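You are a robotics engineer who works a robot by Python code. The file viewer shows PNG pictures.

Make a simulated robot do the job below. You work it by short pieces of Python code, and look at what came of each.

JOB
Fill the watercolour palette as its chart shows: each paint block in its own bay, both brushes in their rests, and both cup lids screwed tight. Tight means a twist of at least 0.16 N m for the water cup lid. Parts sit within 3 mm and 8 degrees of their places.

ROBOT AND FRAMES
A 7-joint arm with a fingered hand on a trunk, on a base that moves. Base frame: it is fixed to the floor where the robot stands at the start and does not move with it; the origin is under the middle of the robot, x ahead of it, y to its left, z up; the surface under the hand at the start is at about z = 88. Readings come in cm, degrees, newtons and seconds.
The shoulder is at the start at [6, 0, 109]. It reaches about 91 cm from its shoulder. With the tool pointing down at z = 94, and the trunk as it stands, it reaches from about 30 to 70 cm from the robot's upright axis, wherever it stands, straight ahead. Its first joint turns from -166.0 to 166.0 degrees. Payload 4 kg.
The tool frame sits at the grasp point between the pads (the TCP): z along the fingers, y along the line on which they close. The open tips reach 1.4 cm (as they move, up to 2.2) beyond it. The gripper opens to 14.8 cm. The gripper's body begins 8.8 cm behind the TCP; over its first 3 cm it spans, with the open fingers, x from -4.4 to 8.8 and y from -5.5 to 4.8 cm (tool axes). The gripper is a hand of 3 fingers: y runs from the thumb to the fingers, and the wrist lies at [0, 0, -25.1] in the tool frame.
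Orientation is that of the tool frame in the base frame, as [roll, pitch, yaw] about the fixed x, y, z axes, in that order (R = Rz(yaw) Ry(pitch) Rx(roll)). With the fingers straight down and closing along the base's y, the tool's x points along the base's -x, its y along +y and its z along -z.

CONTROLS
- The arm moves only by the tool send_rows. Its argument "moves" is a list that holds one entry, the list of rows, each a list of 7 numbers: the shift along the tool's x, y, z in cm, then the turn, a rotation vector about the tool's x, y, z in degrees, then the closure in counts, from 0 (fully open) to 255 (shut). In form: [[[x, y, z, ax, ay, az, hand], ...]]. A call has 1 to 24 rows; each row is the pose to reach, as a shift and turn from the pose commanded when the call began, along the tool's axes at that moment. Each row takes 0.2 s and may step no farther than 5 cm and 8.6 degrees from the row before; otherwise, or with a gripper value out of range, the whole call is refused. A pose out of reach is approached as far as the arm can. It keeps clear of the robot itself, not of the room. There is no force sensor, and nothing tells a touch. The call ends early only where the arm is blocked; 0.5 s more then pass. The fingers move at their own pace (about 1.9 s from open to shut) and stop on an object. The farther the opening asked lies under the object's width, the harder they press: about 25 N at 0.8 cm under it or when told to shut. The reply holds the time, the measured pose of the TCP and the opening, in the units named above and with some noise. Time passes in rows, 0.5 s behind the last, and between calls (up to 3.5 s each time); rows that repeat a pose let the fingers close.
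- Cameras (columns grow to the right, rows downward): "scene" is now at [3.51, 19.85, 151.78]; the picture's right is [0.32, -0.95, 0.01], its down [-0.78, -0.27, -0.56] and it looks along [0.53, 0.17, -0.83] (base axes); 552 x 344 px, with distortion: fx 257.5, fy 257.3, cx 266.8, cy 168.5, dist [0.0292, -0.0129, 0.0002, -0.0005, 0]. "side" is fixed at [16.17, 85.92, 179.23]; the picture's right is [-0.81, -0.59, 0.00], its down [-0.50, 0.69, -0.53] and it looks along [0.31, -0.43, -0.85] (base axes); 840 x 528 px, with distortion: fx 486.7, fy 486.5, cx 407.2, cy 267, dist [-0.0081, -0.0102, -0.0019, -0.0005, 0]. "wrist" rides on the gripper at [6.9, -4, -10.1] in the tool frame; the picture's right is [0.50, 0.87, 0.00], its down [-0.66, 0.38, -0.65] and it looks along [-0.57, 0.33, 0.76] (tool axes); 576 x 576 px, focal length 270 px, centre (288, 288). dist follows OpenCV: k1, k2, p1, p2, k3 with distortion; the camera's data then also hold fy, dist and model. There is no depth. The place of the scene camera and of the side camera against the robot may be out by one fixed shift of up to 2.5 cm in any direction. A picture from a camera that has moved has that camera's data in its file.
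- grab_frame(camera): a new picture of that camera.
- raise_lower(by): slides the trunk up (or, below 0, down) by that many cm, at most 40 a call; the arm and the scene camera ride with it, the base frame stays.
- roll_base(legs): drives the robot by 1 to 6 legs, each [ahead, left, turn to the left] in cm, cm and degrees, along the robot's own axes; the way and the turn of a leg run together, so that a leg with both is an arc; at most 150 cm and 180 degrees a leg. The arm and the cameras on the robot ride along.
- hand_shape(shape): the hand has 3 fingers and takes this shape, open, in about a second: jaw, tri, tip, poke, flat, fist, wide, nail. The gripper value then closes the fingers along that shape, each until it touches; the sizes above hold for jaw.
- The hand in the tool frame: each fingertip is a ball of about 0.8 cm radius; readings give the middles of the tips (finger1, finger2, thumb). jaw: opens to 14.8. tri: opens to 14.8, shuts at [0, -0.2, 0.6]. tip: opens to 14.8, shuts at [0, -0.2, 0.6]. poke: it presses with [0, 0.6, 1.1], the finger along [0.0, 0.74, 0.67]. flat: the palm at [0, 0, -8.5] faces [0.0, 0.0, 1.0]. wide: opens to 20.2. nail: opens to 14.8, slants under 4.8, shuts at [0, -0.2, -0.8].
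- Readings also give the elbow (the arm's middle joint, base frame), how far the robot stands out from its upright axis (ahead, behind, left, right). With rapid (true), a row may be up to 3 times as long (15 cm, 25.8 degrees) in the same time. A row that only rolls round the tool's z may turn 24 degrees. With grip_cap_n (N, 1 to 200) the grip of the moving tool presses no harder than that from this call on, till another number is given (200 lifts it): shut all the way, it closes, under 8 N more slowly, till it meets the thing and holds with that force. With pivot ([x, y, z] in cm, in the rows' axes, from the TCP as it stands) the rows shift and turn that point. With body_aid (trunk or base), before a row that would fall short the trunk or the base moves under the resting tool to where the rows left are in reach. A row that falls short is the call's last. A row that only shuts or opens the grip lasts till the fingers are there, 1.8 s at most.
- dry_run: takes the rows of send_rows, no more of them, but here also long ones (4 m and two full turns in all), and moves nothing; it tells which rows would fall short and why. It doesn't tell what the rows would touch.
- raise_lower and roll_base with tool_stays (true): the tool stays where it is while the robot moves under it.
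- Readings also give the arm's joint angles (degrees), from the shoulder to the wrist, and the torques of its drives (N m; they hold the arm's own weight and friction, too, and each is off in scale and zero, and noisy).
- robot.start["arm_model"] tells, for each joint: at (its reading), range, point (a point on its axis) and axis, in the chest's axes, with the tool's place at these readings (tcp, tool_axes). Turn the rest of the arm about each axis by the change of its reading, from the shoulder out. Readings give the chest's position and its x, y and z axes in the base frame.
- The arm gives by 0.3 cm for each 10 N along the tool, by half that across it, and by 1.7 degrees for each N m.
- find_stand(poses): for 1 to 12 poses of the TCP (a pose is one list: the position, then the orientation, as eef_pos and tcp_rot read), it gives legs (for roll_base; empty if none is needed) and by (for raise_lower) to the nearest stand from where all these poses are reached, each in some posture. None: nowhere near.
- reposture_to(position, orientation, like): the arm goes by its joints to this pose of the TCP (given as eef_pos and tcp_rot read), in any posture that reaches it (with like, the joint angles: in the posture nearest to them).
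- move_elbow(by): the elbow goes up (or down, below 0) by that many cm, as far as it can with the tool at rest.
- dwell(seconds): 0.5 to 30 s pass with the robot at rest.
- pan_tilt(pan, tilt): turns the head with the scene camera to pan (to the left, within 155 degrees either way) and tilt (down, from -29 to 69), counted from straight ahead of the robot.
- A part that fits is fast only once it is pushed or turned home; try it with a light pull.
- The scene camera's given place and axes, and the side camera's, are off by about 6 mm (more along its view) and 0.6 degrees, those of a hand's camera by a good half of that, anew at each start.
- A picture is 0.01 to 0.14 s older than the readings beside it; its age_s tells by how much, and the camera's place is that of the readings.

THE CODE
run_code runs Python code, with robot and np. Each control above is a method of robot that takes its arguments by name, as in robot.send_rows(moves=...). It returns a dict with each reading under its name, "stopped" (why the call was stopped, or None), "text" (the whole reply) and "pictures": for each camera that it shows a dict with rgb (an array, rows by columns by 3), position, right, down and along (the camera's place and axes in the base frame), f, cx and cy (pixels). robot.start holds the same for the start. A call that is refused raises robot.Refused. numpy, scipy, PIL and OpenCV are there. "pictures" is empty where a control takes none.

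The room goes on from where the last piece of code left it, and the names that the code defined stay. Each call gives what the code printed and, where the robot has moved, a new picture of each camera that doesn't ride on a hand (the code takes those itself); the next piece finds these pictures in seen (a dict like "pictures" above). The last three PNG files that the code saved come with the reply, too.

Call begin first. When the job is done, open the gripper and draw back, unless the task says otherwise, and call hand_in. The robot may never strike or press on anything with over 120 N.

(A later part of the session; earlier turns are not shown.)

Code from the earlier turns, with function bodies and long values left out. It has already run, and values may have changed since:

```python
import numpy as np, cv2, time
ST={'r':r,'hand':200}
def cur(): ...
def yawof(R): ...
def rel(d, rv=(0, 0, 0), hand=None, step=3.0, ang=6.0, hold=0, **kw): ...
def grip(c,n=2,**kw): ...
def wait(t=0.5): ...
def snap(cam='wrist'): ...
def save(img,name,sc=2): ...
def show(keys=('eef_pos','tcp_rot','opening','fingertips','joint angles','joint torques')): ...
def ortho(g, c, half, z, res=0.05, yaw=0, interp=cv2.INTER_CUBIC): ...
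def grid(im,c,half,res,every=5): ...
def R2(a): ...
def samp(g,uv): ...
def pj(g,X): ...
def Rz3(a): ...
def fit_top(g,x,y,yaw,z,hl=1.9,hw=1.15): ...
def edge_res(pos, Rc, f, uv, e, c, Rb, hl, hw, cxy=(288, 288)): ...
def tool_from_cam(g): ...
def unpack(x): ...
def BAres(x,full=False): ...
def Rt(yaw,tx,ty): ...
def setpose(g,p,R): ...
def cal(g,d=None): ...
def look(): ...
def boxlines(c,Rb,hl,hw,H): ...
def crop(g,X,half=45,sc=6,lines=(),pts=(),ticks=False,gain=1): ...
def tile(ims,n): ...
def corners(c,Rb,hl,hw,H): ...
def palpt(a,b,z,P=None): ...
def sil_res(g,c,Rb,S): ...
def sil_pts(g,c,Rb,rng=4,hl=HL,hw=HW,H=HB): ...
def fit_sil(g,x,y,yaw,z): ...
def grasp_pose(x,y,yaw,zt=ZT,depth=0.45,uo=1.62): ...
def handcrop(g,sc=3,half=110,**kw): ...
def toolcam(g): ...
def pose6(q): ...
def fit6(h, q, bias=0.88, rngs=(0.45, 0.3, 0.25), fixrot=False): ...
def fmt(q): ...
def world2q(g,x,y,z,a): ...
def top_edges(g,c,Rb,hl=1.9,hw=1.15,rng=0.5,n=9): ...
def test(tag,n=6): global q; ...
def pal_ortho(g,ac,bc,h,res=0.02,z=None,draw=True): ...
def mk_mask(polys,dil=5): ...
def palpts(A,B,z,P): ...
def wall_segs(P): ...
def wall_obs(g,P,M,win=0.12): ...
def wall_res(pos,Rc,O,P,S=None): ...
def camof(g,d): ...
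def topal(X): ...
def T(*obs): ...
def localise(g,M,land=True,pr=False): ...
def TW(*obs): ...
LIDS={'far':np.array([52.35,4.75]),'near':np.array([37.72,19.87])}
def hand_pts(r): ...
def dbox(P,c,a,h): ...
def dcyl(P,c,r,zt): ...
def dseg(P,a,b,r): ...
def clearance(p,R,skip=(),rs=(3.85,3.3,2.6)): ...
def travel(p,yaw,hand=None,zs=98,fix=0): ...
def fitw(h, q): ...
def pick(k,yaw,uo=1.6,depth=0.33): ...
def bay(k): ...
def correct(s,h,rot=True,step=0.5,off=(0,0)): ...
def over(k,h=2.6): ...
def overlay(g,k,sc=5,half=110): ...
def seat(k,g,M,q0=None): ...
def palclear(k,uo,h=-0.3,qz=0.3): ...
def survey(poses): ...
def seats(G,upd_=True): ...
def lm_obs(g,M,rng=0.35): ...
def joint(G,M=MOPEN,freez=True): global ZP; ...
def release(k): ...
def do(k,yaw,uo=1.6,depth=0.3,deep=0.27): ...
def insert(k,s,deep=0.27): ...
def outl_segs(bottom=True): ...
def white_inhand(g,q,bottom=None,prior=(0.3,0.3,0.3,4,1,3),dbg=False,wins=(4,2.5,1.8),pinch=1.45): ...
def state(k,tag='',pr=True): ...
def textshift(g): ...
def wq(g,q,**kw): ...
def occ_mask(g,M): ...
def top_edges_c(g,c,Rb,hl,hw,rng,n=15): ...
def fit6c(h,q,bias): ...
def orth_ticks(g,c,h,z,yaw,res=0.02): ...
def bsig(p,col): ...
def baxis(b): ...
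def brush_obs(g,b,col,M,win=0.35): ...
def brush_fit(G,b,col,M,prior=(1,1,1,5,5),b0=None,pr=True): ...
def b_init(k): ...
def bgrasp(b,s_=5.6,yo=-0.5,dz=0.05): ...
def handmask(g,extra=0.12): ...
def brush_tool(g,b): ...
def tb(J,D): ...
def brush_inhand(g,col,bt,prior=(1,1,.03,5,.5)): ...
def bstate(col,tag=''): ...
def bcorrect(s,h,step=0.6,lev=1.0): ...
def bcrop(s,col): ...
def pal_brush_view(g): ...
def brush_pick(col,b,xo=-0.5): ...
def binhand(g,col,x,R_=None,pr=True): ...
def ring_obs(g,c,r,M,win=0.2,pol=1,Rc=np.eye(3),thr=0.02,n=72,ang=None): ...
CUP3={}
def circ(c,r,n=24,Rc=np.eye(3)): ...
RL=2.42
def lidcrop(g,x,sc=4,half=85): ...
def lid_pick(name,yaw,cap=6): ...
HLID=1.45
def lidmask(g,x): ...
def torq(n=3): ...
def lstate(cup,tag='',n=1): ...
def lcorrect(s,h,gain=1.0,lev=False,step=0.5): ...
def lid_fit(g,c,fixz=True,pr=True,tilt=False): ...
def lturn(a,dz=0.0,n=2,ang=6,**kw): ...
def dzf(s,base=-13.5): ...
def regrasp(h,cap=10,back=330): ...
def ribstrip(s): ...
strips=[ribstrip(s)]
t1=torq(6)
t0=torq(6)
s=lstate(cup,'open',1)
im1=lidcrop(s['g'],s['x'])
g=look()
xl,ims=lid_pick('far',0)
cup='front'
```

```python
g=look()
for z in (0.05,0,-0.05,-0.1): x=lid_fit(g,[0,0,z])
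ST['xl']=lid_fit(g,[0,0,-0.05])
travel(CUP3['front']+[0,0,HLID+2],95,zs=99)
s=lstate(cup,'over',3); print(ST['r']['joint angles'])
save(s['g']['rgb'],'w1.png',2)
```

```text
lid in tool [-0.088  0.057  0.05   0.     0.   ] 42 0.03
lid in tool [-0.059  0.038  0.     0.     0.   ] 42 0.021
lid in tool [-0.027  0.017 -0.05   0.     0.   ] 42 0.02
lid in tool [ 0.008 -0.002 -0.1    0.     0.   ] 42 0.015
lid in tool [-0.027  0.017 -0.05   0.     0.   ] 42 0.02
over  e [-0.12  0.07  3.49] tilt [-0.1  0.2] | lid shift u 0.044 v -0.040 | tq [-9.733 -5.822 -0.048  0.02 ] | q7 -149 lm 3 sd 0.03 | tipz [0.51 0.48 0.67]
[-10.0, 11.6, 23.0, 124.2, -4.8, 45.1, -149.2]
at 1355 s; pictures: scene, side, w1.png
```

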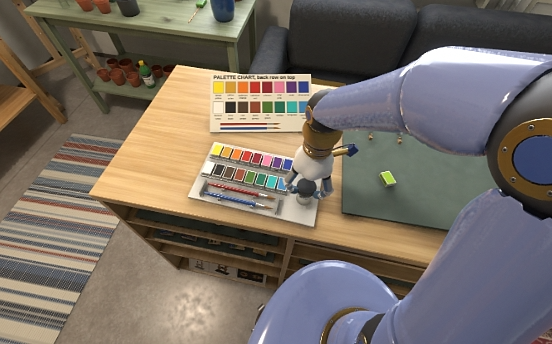

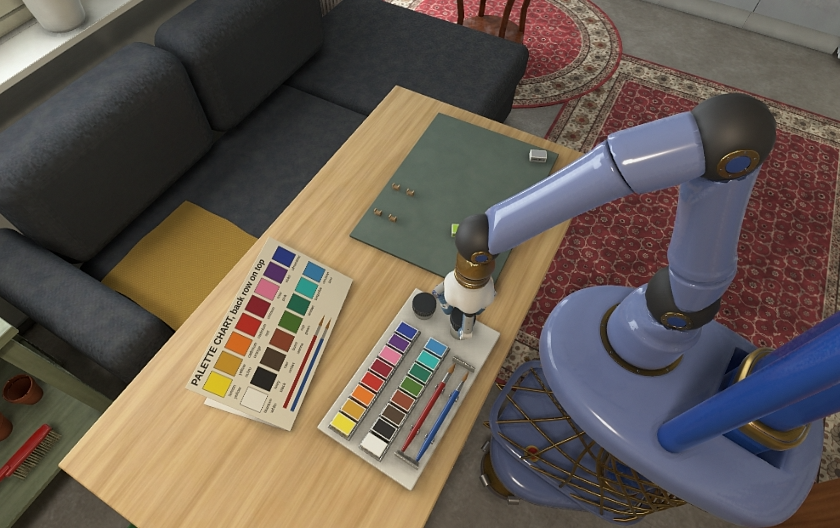

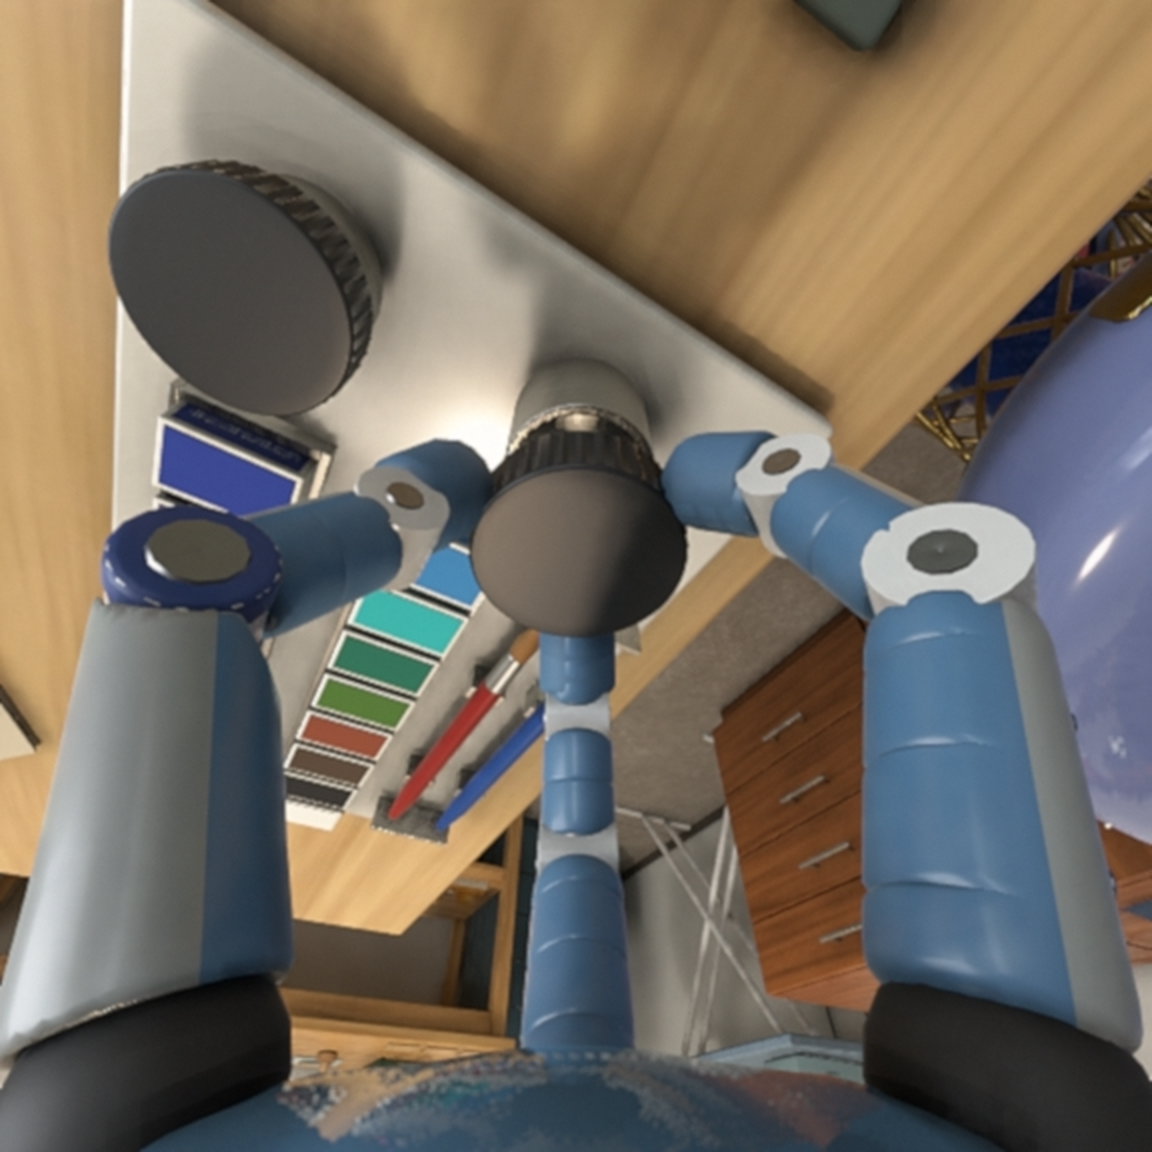

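```python
ST['xl']=lid_fit(s['g'],[0,0,-0.08])
s=lstate(cup,'over',1)
lcorrect(s,2.4,lev=True); s=lstate(cup,'2.4',2); ims=[lidcrop(s['g'],s['x'])]
lcorrect(s,1.9,gain=0.8); s=lstate(cup,'1.9',3); ims.append(lidcrop(s['g'],s['x']))
save(np.hstack(ims),'w0.png',1)
```

```text
lid in tool [ 0.014 -0.053 -0.08   0.     0.   ] 43 0.027
over  e [-0.04  0.04  3.52] tilt [-0.1  0.2] | lid shift u -0.035 v -0.026 | tq [-9.655 -5.815 -0.05   0.01 ] | q7 -149 lm 3 sd 0.03 | tipz [0.51 0.48 0.67]
2.4   e [ 0.09 -0.07  2.3 ] tilt [ 0.  -0.3] | lid shift u -0.035 v -0.008 | tq [-9.987 -5.623 -0.05   0.02 ] | q7 -148 lm 3 sd 0.04 | tipz [0.51 0.59 0.67]
1.9   e [0.   0.   1.88] tilt [ 0.1 -0.3] | lid shift u -0.029 v -0.007 | tq [-10.045  -5.578  -0.055   0.015] | q7 -147 lm 3 sd 0.04 | tipz [0.51 0.59 0.67]
at 1362 s; pictures: scene, side, w0.png
```

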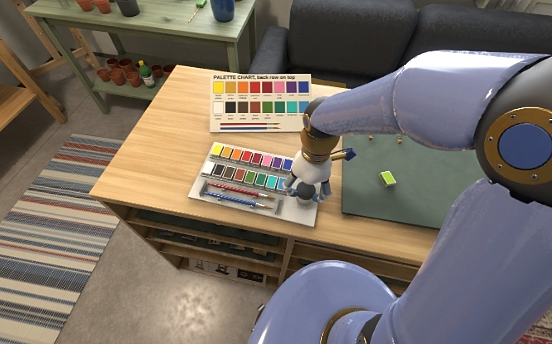

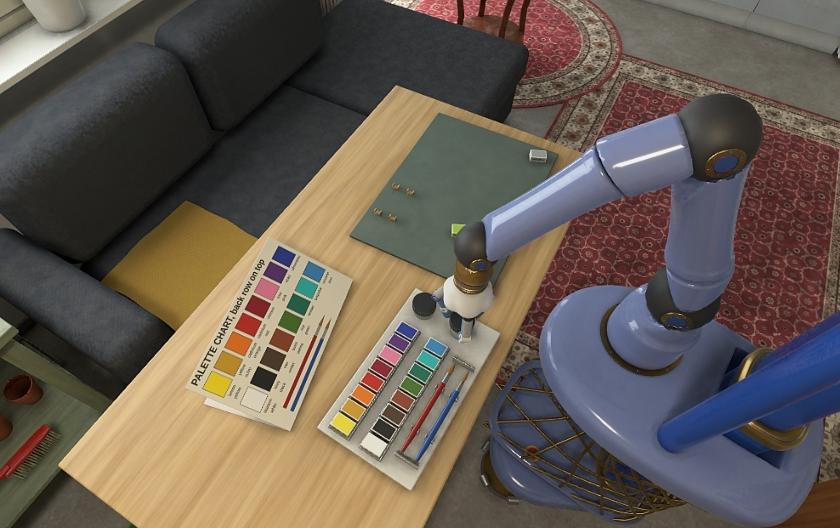

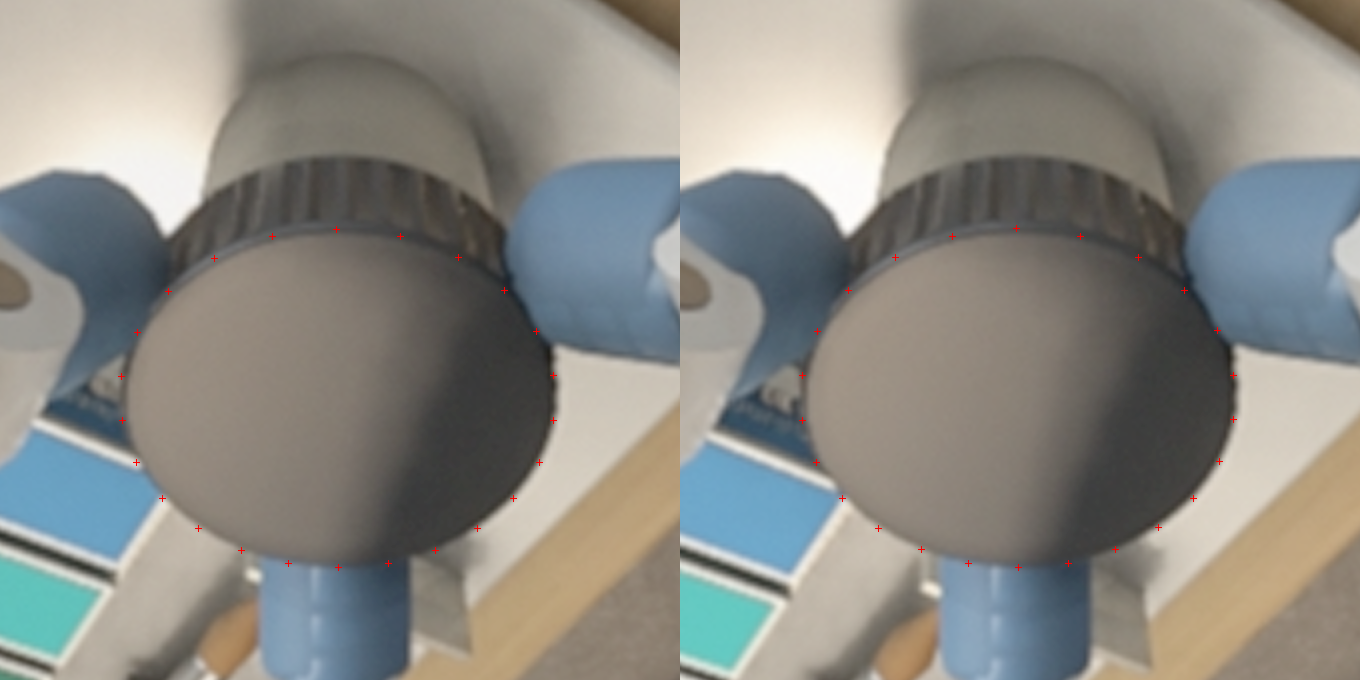

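```python
ims=[]
for h in (1.5,1.25,1.05,0.92):
    lcorrect(s,h,gain=0.6); s=lstate(cup,'%.2f'%h,3); ims.append(lidcrop(s['g'],s['x']))
    if s['e'][2]>h+0.12: break
while len(ims)<4: ims.append(np.zeros_like(ims[0]))
save(np.vstack([np.hstack(ims[:2]),np.hstack(ims[2:4])]),'w0.png',1)
```

```text
1.50  e [ 0.04 -0.01  1.59] tilt [ 0.1 -0.4] | lid shift u -0.029 v -0.019 | tq [-10.122  -5.562  -0.06    0.025] | q7 -147 lm 3 sd 0.04 | tipz [0.51 0.59 0.67]
1.25  e [0.03 0.   1.21] tilt [ 0.  -0.3] | lid shift u -0.039 v 0.003 | tq [-10.222  -5.762  -0.18    0.018] | q7 -146 lm 3 sd 0.04 | tipz [0.51 0.59 0.67]
1.05  e [-0.04  0.02  1.12] tilt [ 0.  -0.3] | lid shift u 0.011 v -0.008 | tq [-10.105  -5.415  -0.088   0.02 ] | q7 -146 lm 3 sd 0.04 | tipz [0.51 0.59 0.67]
0.92  e [-0.01 -0.01  1.01] tilt [ 0.1 -0.4] | lid shift u -0.045 v -0.006 | tq [-9.495 -5.215 -0.272  0.018] | q7 -146 lm 3 sd 0.04 | tipz [0.51 0.59 0.67]
at 1372 s; pictures: scene, side, w0.png
```

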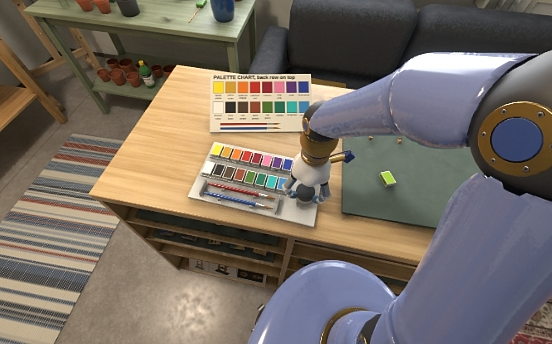

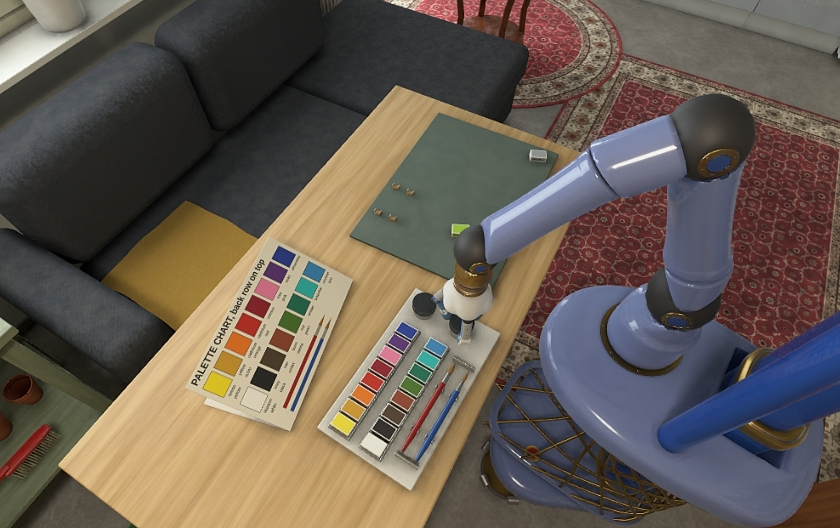

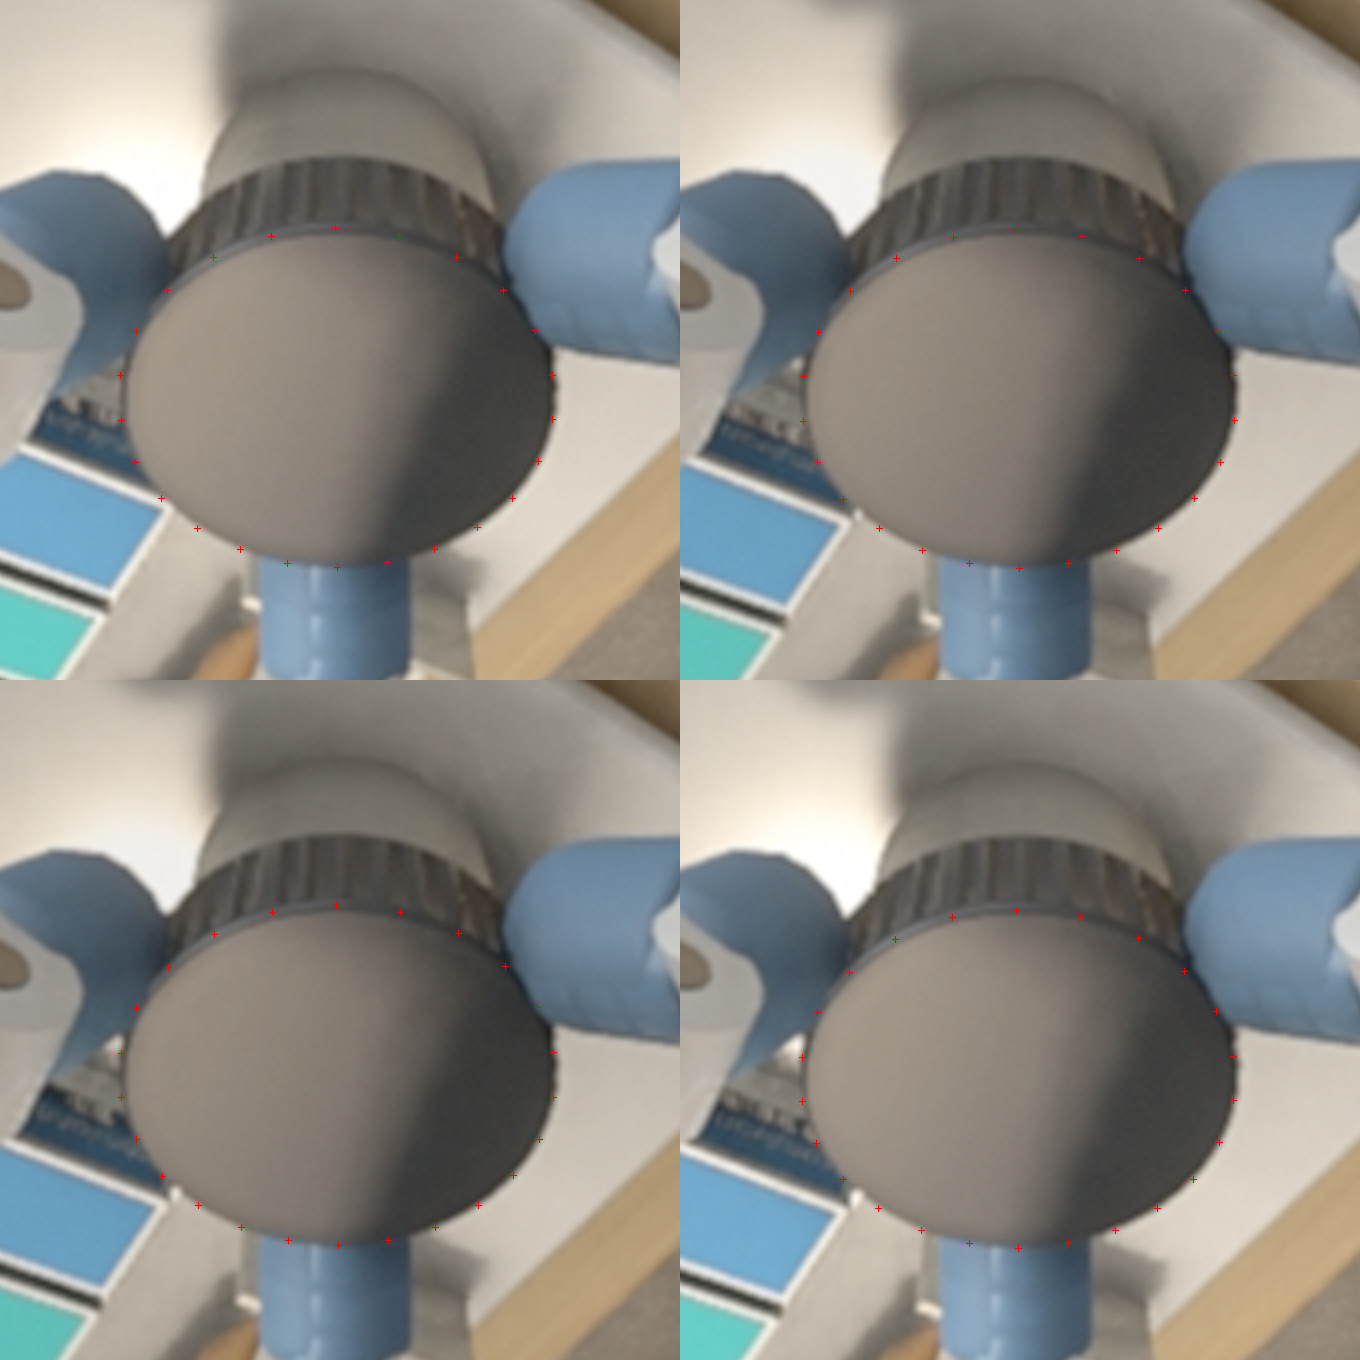

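```python
def dzf2(s,a,base=-10.0): return float(np.clip(a*0.0008+0.05*(base-s['tq'][1]),-0.03,0.12))
ims=[]
for i in range(12):
    s=lturn(30,dz=dzf2(s,30,-9.8)); ims.append(lidcrop(s['g'],s['x'],sc=3))
    if abs(s['tq'][6])>0.09 or ST['r']['stopped'] or ST['r']['joint angles'][6]>135: break
ims=ims[::2][-6:]
while len(ims)<6: ims.append(np.zeros_like(ims[0]))
save(np.vstack([np.hstack(ims[:3]),np.hstack(ims[3:6])]),'w0.png',1); print(ST['r']['joint angles'])
```

```text
30    e [-0.03 -0.03  0.99] tilt [ 0.2 -0.2] | lid shift u -0.070 v 0.003 | tq [-9.323 -5.08  -0.243  0.053] | q7 -118 lm 4 sd 0.04 | tipz [0.51 0.59 0.67]
60    e [-0.06  0.01  0.92] tilt [ 0.  -0.3] | lid shift u -0.057 v 0.004 | tq [-9.547 -4.977 -0.133  0.043] | q7 -91 lm 4 sd 0.03 | tipz [0.51 0.57 0.67]
90    e [-0.04  0.    0.89] tilt [-0.3 -0.1] | lid shift u -0.063 v 0.018 | tq [-9.59  -4.647  0.043  0.047] | q7 -64 lm 3 sd 0.04 | tipz [0.51 0.57 0.67]
120   e [-0.13 -0.06  0.88] tilt [ 0.1 -0.3] | lid shift u -0.052 v 0.054 | tq [-9.417 -3.82   0.44   0.043] | q7 -35 lm 6 sd 0.03 | tipz [0.49 0.57 0.58]
150   e [-0.06 -0.05  0.84] tilt [ 0.1 -0. ] | lid shift u -0.025 v 0.044 | tq [-9.563 -4.54   0.17   0.03 ] | q7 -6 lm 4 sd 0.02 | tipz [0.5  0.57 0.58]
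180   e [-0.14  0.01  0.86] tilt [ 0.1 -0.3] | lid shift u -0.075 v 0.032 | tq [-10.11   -5.363  -0.19    0.043] | q7 22 lm 4 sd 0.01 | tipz [0.46 0.64 0.58]
210   e [-0.14  0.01  0.85] tilt [ 0.  -0.1] | lid shift u -0.020 v 0.087 | tq [-10.527  -5.24    0.133   0.04 ] | q7 50 lm 3 sd 0.01 | tipz [0.59 0.64 0.58]
240   e [-0.13  0.05  0.85] tilt [ 0.4 -0.2] | lid shift u -0.010 v 0.125 | tq [-9.97  -4.273  0.573  0.067] | q7 78 lm 2 sd 0.01 | tipz [0.63 0.63 0.58]
270   e [-0.05  0.02  0.76] tilt [ 0.  -0.3] | lid shift u -0.066 v 0.045 | tq [-9.627 -4.653  0.077  0.05 ] | q7 106 lm 3 sd 0.01 | tipz [0.53 0.63 0.58]
300   e [-0.04  0.05  0.7 ] tilt [ 0.1 -0.1] | lid shift u -0.067 v 0.067 | tq [-9.853 -4.923  0.06   0.053] | q7 133 lm 5 sd 0.01 | tipz [0.5  0.38 0.58]
330   e [-0.06  0.01  0.68] tilt [ 0.1 -0.3] | lid shift u 0.006 v 0.005 | tq [-9.597 -4.123  0.69   0.047] | q7 161 lm 4 sd 0.03 | tipz [0.45 0.38 0.63]
[-65.1, 17.2, -37.6, 125.9, 16.4, 41.5, 160.8]
at 1405 s; pictures: scene, side, w0.png
```

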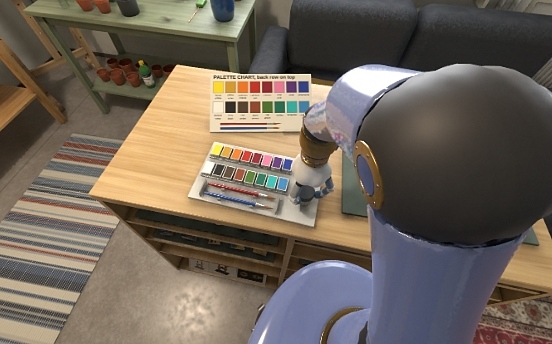

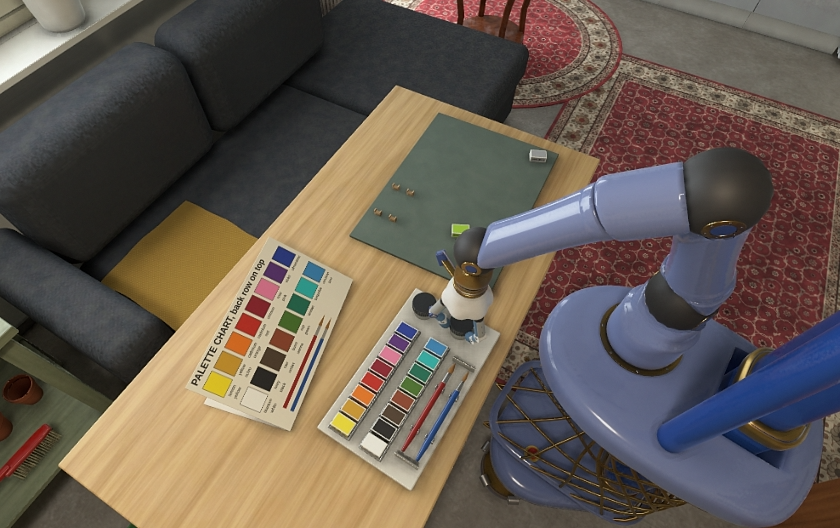

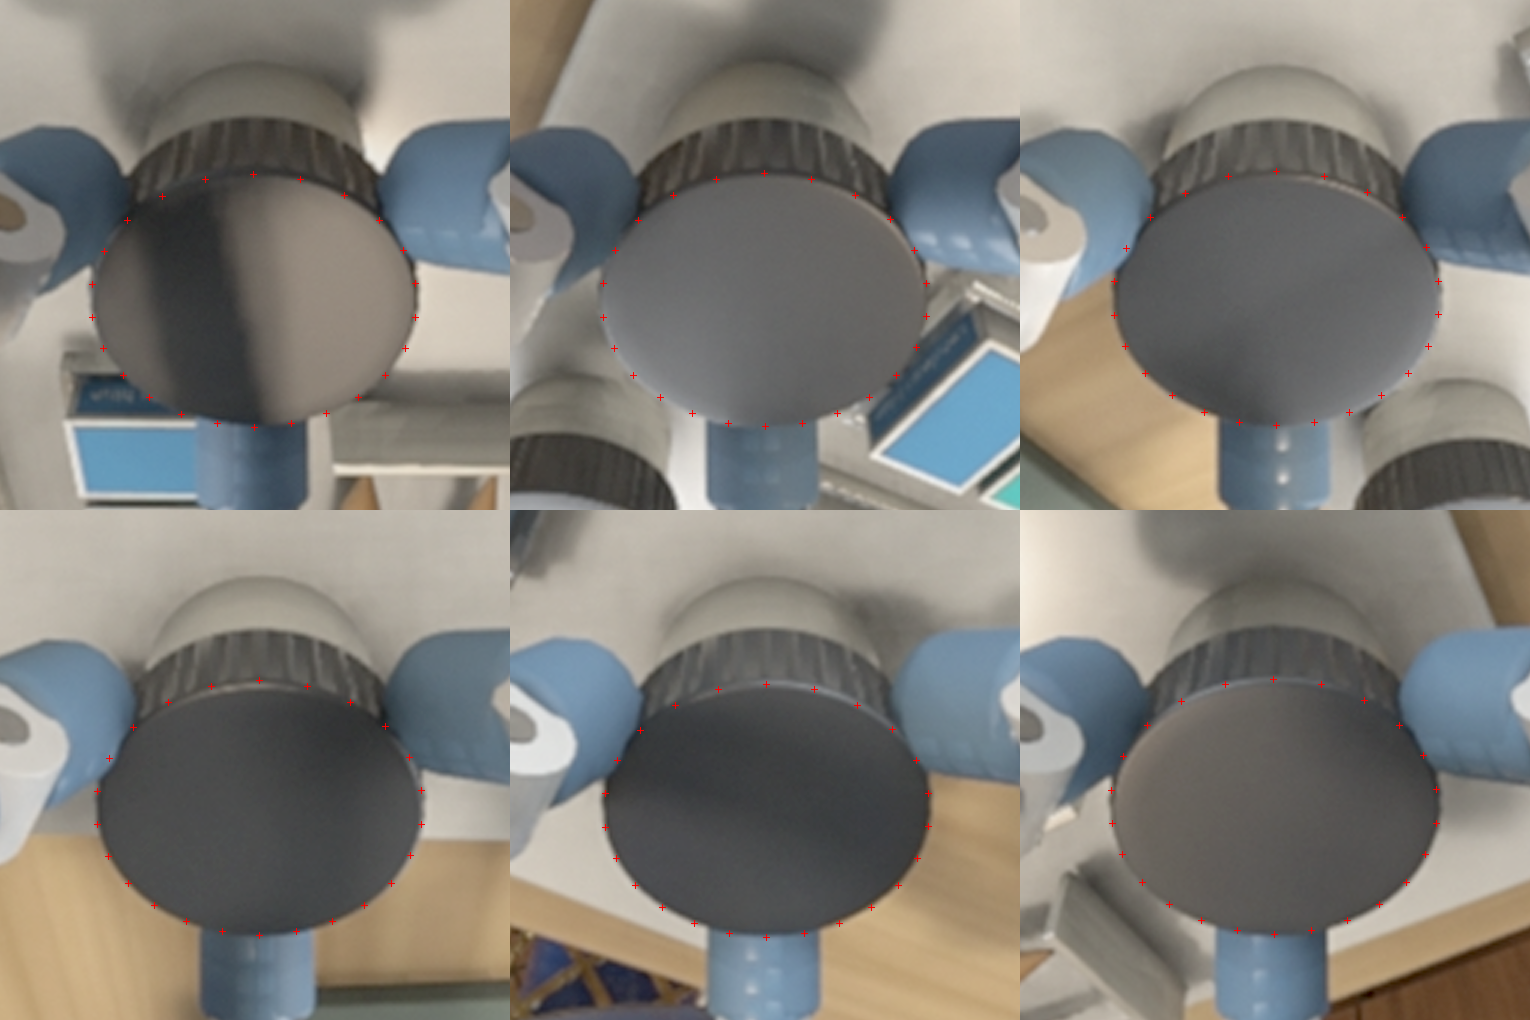

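```python
def regrasp(h,cap=10,back=325,op=154):
    grip(op,n=3); wait(0.5); print(ST['r']['fingertips'])
    n=int(np.ceil(back/115))
    for i in range(n):
        r=rel([0,0,0],[0,0,-back/n],ang=10); ST['yaw']+=back/n; assert not r['stopped']
    s=lstate(cup,'open',2)
    for it in range(2):
        if np.linalg.norm(s['e']-[0,0,h])>0.085: lcorrect(s,h,gain=0.9); s=lstate(cup,'cent',1)
    grip(192,n=3,grip_cap_n=cap); s=lstate(cup,'grip',3); return s
s=regrasp(0.70,cap=8)
ims=[]
for i in range(12):
    s=lturn(27,dz=dzf2(s,27,-9.9)); ims.append(lidcrop(s['g'],s['x'],sc=3))
    if abs(s['tq'][6])>0.09 or ST['r']['stopped'] or ST['r']['joint angles'][6]>137: break
ims=ims[::2][-6:]
while len(ims)<6: ims.append(np.zeros_like(ims[0]))
save(np.vstack([np.hstack(ims[:3]),np.hstack(ims[3:6])]),'w0.png',1); print(ST['r']['joint angles'])
```

```text
[[3.19, 1.85, 0.55], [-3.16, 1.81, 0.63], [-0.01, -3.67, 0.62]]
open  e [-0.09  0.06  0.59] tilt [0.2 0.1] | lid shift u -0.058 v -0.008 | tq [-10.207  -5.33   -0.043   0.027] | q7 -142 lm 3 sd 0.04 | tipz [0.55 0.63 0.62]
cent  e [-0.01  0.04  0.68] tilt [0.1 0.2] | lid shift u 0.024 v 0.040 | tq [-10.215  -5.365  -0.04    0.02 ] | q7 -142 lm 3 sd 0.04 | tipz [0.55 0.63 0.62]
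grip  e [-0.03  0.    0.69] tilt [0.1 0.1] | lid shift u -0.048 v 0.006 | tq [-10.795  -5.362   0.228   0.032] | q7 -142 lm 3 sd 0.04 | tipz [0.53 0.51 0.49]
357   e [-0.02 -0.03  0.68] tilt [-0.1 -0.3] | lid shift u -0.077 v 0.013 | tq [-10.883  -4.773   0.603   0.06 ] | q7 -117 lm 4 sd 0.04 | tipz [0.53 0.51 0.6 ]
384   e [ 0.02 -0.01  0.63] tilt [ 0.2 -0.2] | lid shift u -0.087 v 0.082 | tq [-10.723  -5.903  -0.21    0.027] | q7 -91 lm 5 sd 0.03 | tipz [0.52 0.51 0.5 ]
411   e [-0.    0.    0.57] tilt [ 0.1 -0.1] | lid shift u -0.093 v 0.065 | tq [-10.437  -4.26    0.53    0.053] | q7 -66 lm 4 sd 0.03 | tipz [0.46 0.49 0.51]
438   e [-0.01 -0.06  0.56] tilt [ 0.3 -0.3] | lid shift u -0.021 v 0.055 | tq [-9.983 -5.12  -0.113  0.04 ] | q7 -40 lm 7 sd 0.03 | tipz [0.54 0.56 0.51]
465   e [-0.01 -0.08  0.53] tilt [0.2 0. ] | lid shift u -0.033 v 0.079 | tq [-10.717  -5.257   0.167   0.03 ] | q7 -17 lm 4 sd 0.02 | tipz [0.55 0.56 0.51]
492   e [-0.05 -0.08  0.52] tilt [ 0.1 -0.2] | lid shift u -0.024 v 0.028 | tq [-9.973 -4.867 -0.01   0.037] | q7 9 lm 3 sd 0.02 | tipz [0.56 0.56 0.51]
519   e [-0.07 -0.08  0.49] tilt [ 0.  -0.2] | lid shift u -0.027 v 0.029 | tq [-9.9   -4.887 -0.007  0.043] | q7 34 lm 3 sd 0.01 | tipz [0.56 0.56 0.51]
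546   e [-0.08 -0.06  0.44] tilt [ 0.  -0.3] | lid shift u -0.102 v 0.025 | tq [-9.973 -4.85  -0.067  0.037] | q7 60 lm 2 sd 0.01 | tipz [0.56 0.56 0.51]
573   e [-0.08 -0.03  0.45] tilt [ 0.1 -0.2] | lid shift u -0.053 v 0.037 | tq [-9.94  -4.987  0.02   0.05 ] | q7 85 lm 2 sd 0.01 | tipz [0.56 0.56 0.51]
600   e [-0.07 -0.02  0.45] tilt [ 0.2 -0.3] | lid shift u -0.043 v 0.027 | tq [-9.597 -4.667 -0.003  0.04 ] | q7 110 lm 2 sd 0.01 | tipz [0.56 0.56 0.51]
627   e [-0.07 -0.    0.43] tilt [ 0.2 -0.3] | lid shift u -0.051 v 0.015 | tq [-9.623 -4.667 -0.037  0.047] | q7 135 lm 4 sd 0.02 | tipz [0.56 0.56 0.53]
654   e [-0.06 -0.03  0.44] tilt [-0.  -0.3] | lid shift u -0.017 v -0.004 | tq [-9.84  -5.287  0.083  0.04 ] | q7 158 lm 6 sd 0.03 | tipz [0.56 0.56 0.53]
[-66.1, 18.1, -39.2, 126.0, 18.3, 41.3, 158.0]
at 1459 s; pictures: scene, side, w0.png
```

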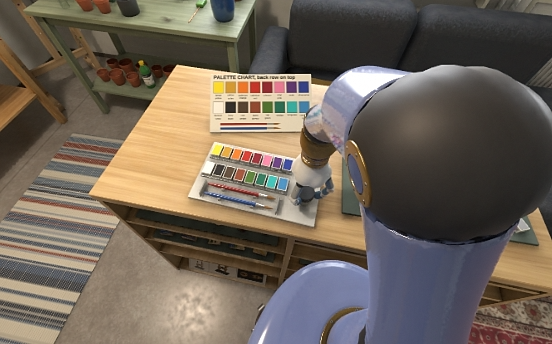

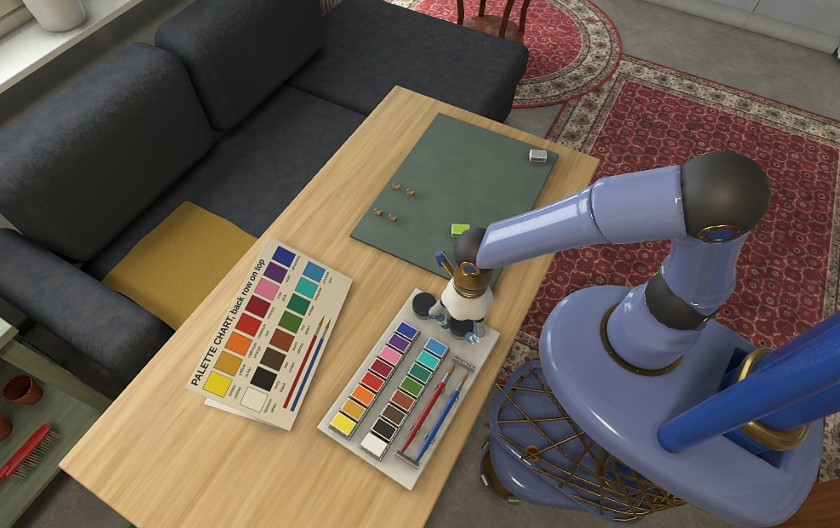

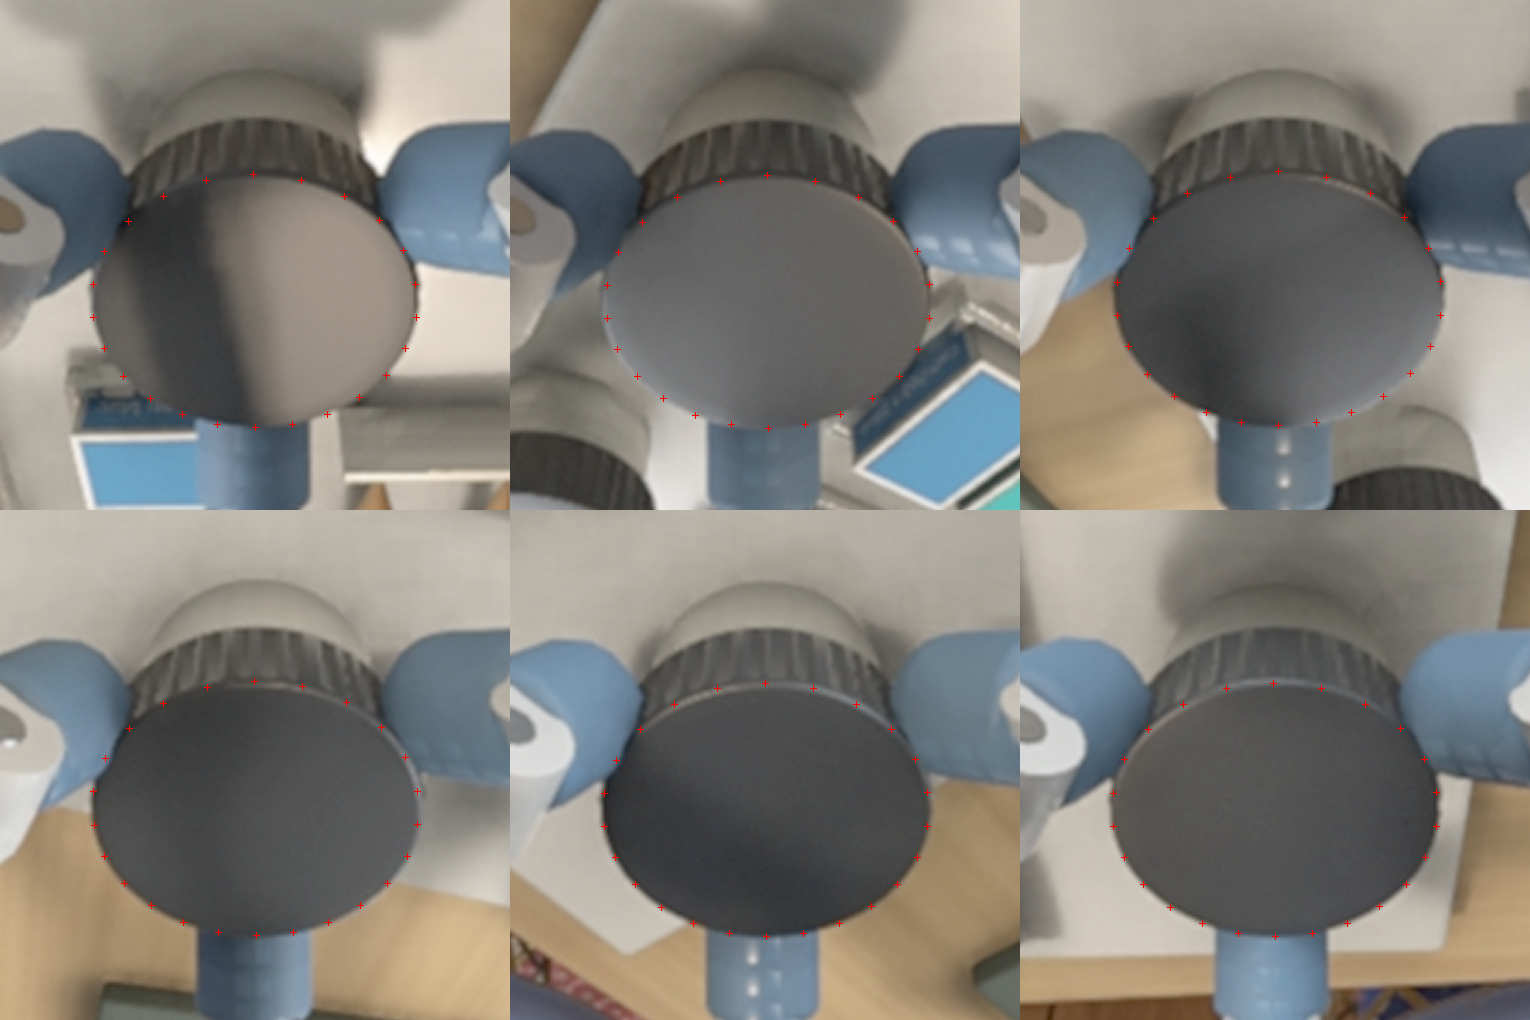

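```python
s=regrasp(0.42,cap=10,back=320)
ims=[]
for i in range(20):
    s=lturn(14,dz=dzf2(s,14,-9.9)); ims.append(lidcrop(s['g'],s['x'],sc=3))
    if abs(s['tq'][6])>0.08 or ST['r']['stopped'] or ST['r']['joint angles'][6]>137: break
ims=ims[-3:]
save(np.hstack(ims),'w0.png',1); print(ST['r']['joint angles'])
```

```text
[[3.17, 1.89, 0.68], [-3.21, 1.84, 0.6], [-0.05, -3.68, 0.65]]
open  e [ 0.02 -0.08  0.38] tilt [ 0.3 -0.3] | lid shift u -0.183 v 0.028 | tq [-10.217  -5.34   -0.037   0.02 ] | q7 -137 lm 3 sd 0.04 | tipz [0.68 0.6  0.65]
cent  e [0.03 0.05 0.35] tilt [ 0.3 -0.3] | lid shift u -0.111 v 0.075 | tq [-10.4    -5.325  -0.05    0.01 ] | q7 -137 lm 3 sd 0.04 | tipz [0.68 0.6  0.65]
cent  e [-0.02 -0.02  0.38] tilt [ 0.3 -0.3] | lid shift u -0.124 v 0.012 | tq [-10.315  -5.335  -0.05    0.02 ] | q7 -137 lm 3 sd 0.04 | tipz [0.68 0.6  0.65]
grip  e [-0.   -0.01  0.34] tilt [ 0.3 -0.3] | lid shift u -0.164 v 0.031 | tq [-10.6    -5.36    0.088   0.058] | q7 -137 lm 3 sd 0.04 | tipz [0.47 0.47 0.5 ]
668   e [-0.04 -0.05  0.34] tilt [ 0.2 -0. ] | lid shift u -0.184 v -0.026 | tq [-9.863 -4.163  0.547  0.047] | q7 -125 lm 6 sd 0.04 | tipz [0.53 0.47 0.5 ]
682   e [-0.05 -0.04  0.33] tilt [0.1 0.1] | lid shift u -0.184 v -0.007 | tq [-9.973 -4.407  0.443  0.04 ] | q7 -112 lm 3 sd 0.04 | tipz [0.49 0.52 0.5 ]
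696   e [-0.01 -0.03  0.33] tilt [ 0.1 -0.2] | lid shift u -0.137 v 0.059 | tq [-10.573  -5.427   0.033   0.04 ] | q7 -98 lm 5 sd 0.03 | tipz [0.52 0.48 0.5 ]
710   e [-0.05 -0.03  0.31] tilt [-0.1 -0.2] | lid shift u -0.157 v 0.033 | tq [-10.247  -4.077   0.617   0.027] | q7 -85 lm 5 sd 0.03 | tipz [0.44 0.5  0.5 ]
724   e [-0.04 -0.02  0.28] tilt [ 0.2 -0.1] | lid shift u -0.159 v 0.055 | tq [-10.093  -4.113   0.553   0.05 ] | q7 -72 lm 4 sd 0.04 | tipz [0.52 0.5  0.5 ]
738   e [-0.03 -0.05  0.24] tilt [ 0.1 -0.3] | lid shift u -0.171 v 0.058 | tq [-9.647 -4.433  0.137  0.047] | q7 -59 lm 4 sd 0.03 | tipz [0.52 0.5  0.55]
752   e [-0.05 -0.05  0.25] tilt [ 0.2 -0. ] | lid shift u -0.166 v 0.046 | tq [-9.987 -4.983 -0.08   0.047] | q7 -46 lm 5 sd 0.03 | tipz [0.48 0.5  0.55]
766   e [-0.06 -0.03  0.24] tilt [ 0.1 -0.3] | lid shift u -0.116 v 0.043 | tq [-10.47   -4.173   0.65    0.06 ] | q7 -33 lm 6 sd 0.02 | tipz [0.46 0.5  0.55]
780   e [-0.01 -0.03  0.24] tilt [ 0.2 -0.2] | lid shift u -0.094 v 0.044 | tq [-11.037  -5.46   -0.057   0.037] | q7 -20 lm 4 sd 0.02 | tipz [0.55 0.49 0.47]
794   e [-0.06 -0.04  0.21] tilt [ 0.1 -0.1] | lid shift u -0.114 v 0.037 | tq [-9.407 -3.447  0.617  0.05 ] | q7 -7 lm 4 sd 0.02 | tipz [0.39 0.51 0.43]
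808   e [-0.12 -0.05  0.23] tilt [ 0.  -0.4] | lid shift u -0.120 v 0.041 | tq [-9.463 -3.44   0.64   0.05 ] | q7 7 lm 3 sd 0.02 | tipz [0.39 0.43 0.43]
822   e [-0.08 -0.03  0.25] tilt [-0.2 -0.2] | lid shift u -0.055 v 0.017 | tq [-10.587  -4.663   0.41    0.05 ] | q7 19 lm 4 sd 0.01 | tipz [0.47 0.43 0.62]
836   e [-0.07 -0.01  0.2 ] tilt [ 0.1 -0.2] | lid shift u -0.102 v 0.008 | tq [-9.69  -4.27   0.237  0.057] | q7 32 lm 3 sd 0.01 | tipz [0.49 0.55 0.53]
850   e [-0.08 -0.01  0.18] tilt [ 0.1 -0.1] | lid shift u -0.147 v 0.012 | tq [-9.78  -4.783  0.01   0.053] | q7 45 lm 3 sd 0.01 | tipz [0.54 0.51 0.53]
864   e [-0.09 -0.01  0.18] tilt [ 0.2 -0.2] | lid shift u -0.117 v 0.026 | tq [-9.85  -4.457  0.127  0.04 ] | q7 58 lm 2 sd 0.01 | tipz [0.54 0.53 0.53]
878   e [-0.09 -0.04  0.17] tilt [ 0.3 -0.2] | lid shift u -0.076 v 0.032 | tq [-9.897 -4.467  0.033  0.097] | q7 71 lm 3 sd 0.01 | tipz [0.54 0.53 0.54]
[-48.4, 15.4, -18.9, 126.3, 8.6, 39.2, 71.1]
at 1520 s; pictures: scene, side, w0.png
```

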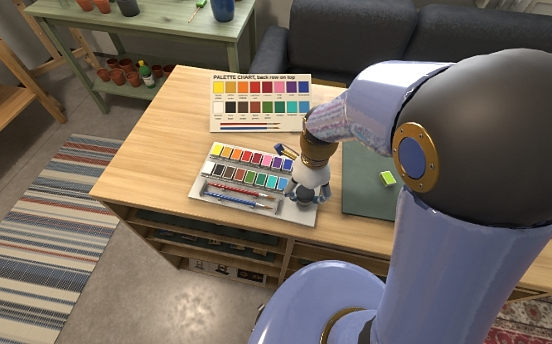

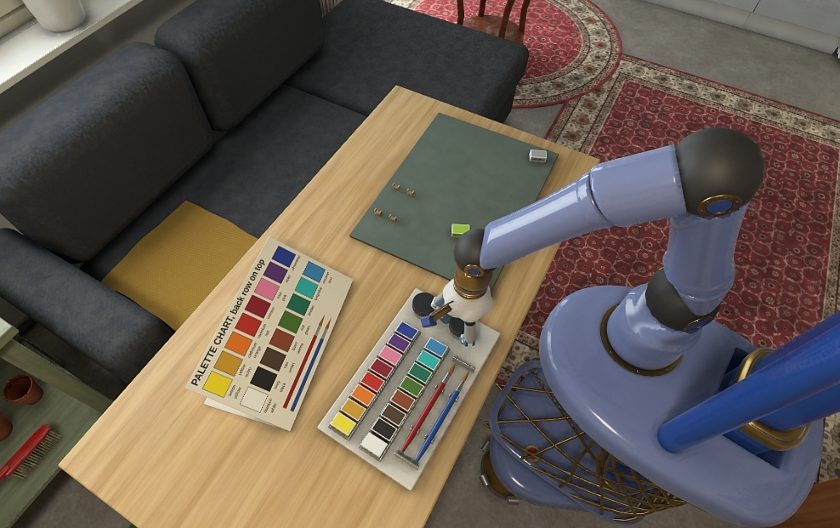

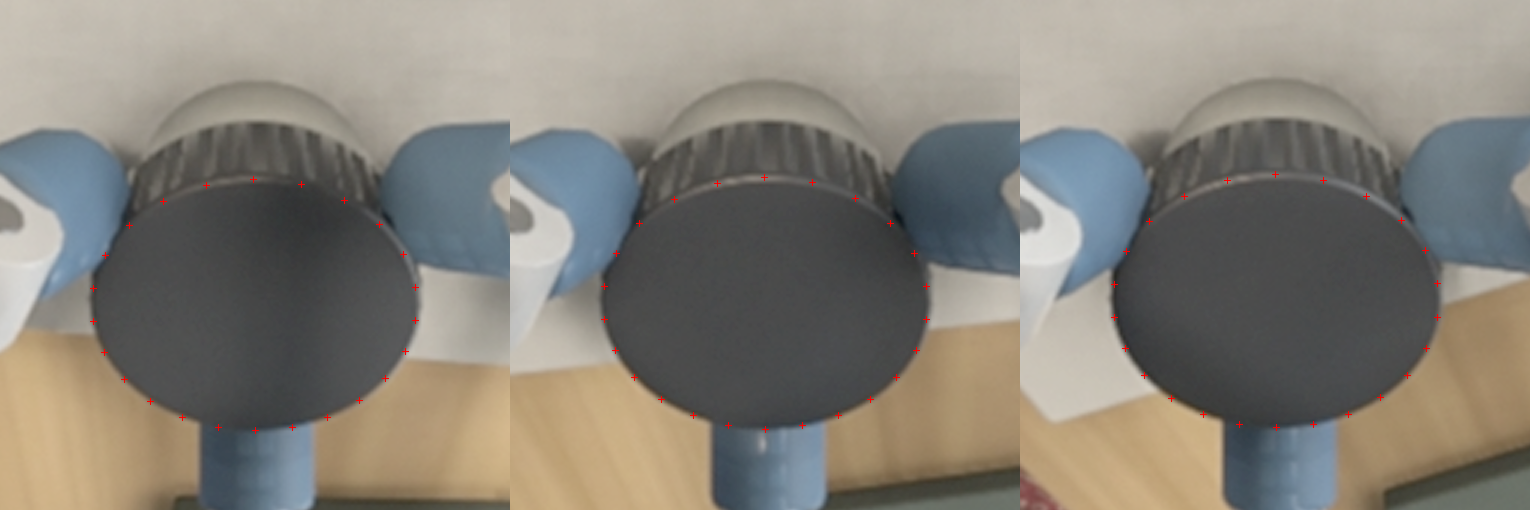

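```python
strips=[ribstrip(s)]
for i in range(7):
    s=lturn(4,dz=0,n=3); strips.append(ribstrip(s)); print('     loc d',s['g']['loc']['d'].round(2))
    if abs(s['tq'][6])>0.275 or ST['r']['stopped']: break
save(np.vstack(strips),'w0.png',2)
```

```text
882   e [-0.07 -0.03  0.17] tilt [ 0.1 -0.4] | lid shift u -0.092 v 0.027 | tq [-9.88  -4.618  0.07   0.138] | q7 74 lm 3 sd 0.01 | tipz [0.54 0.53 0.54]
     loc d [-0.   -0.02  0.04 -0.   -0.01 -0.06]
886   e [-0.06 -0.02  0.17] tilt [ 0.2 -0.3] | lid shift u -0.094 v 0.029 | tq [-9.86  -4.76  -0.023  0.175] | q7 78 lm 2 sd 0.01 | tipz [0.54 0.53 0.54]
     loc d [ 0.04 -0.07  0.1  -0.   -0.01 -0.01]
890   e [-0.06 -0.03  0.16] tilt [ 0.2 -0.2] | lid shift u -0.086 v 0.027 | tq [-9.898 -4.757 -0.053  0.222] | q7 82 lm 2 sd 0.01 | tipz [0.54 0.53 0.54]
     loc d [-0.06 -0.03  0.08 -0.   -0.    0.01]
894   e [-0.07 -0.02  0.16] tilt [-0.1 -0.4] | lid shift u -0.083 v 0.025 | tq [-9.8   -4.522  0.09   0.26 ] | q7 85 lm 2 sd 0.01 | tipz [0.54 0.53 0.54]
     loc d [ 0.04 -0.03  0.06  0.   -0.    0.01]
898   e [-0.04 -0.03  0.15] tilt [ 0.1 -0.1] | lid shift u -0.088 v 0.010 | tq [-9.95  -4.728 -0.035  0.3  ] | q7 89 lm 2 sd 0.01 | tipz [0.54 0.53 0.54]
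     loc d [-0.02 -0.03  0.09  0.01  0.   -0.02]
at 1533 s; pictures: scene, side, w0.png
```

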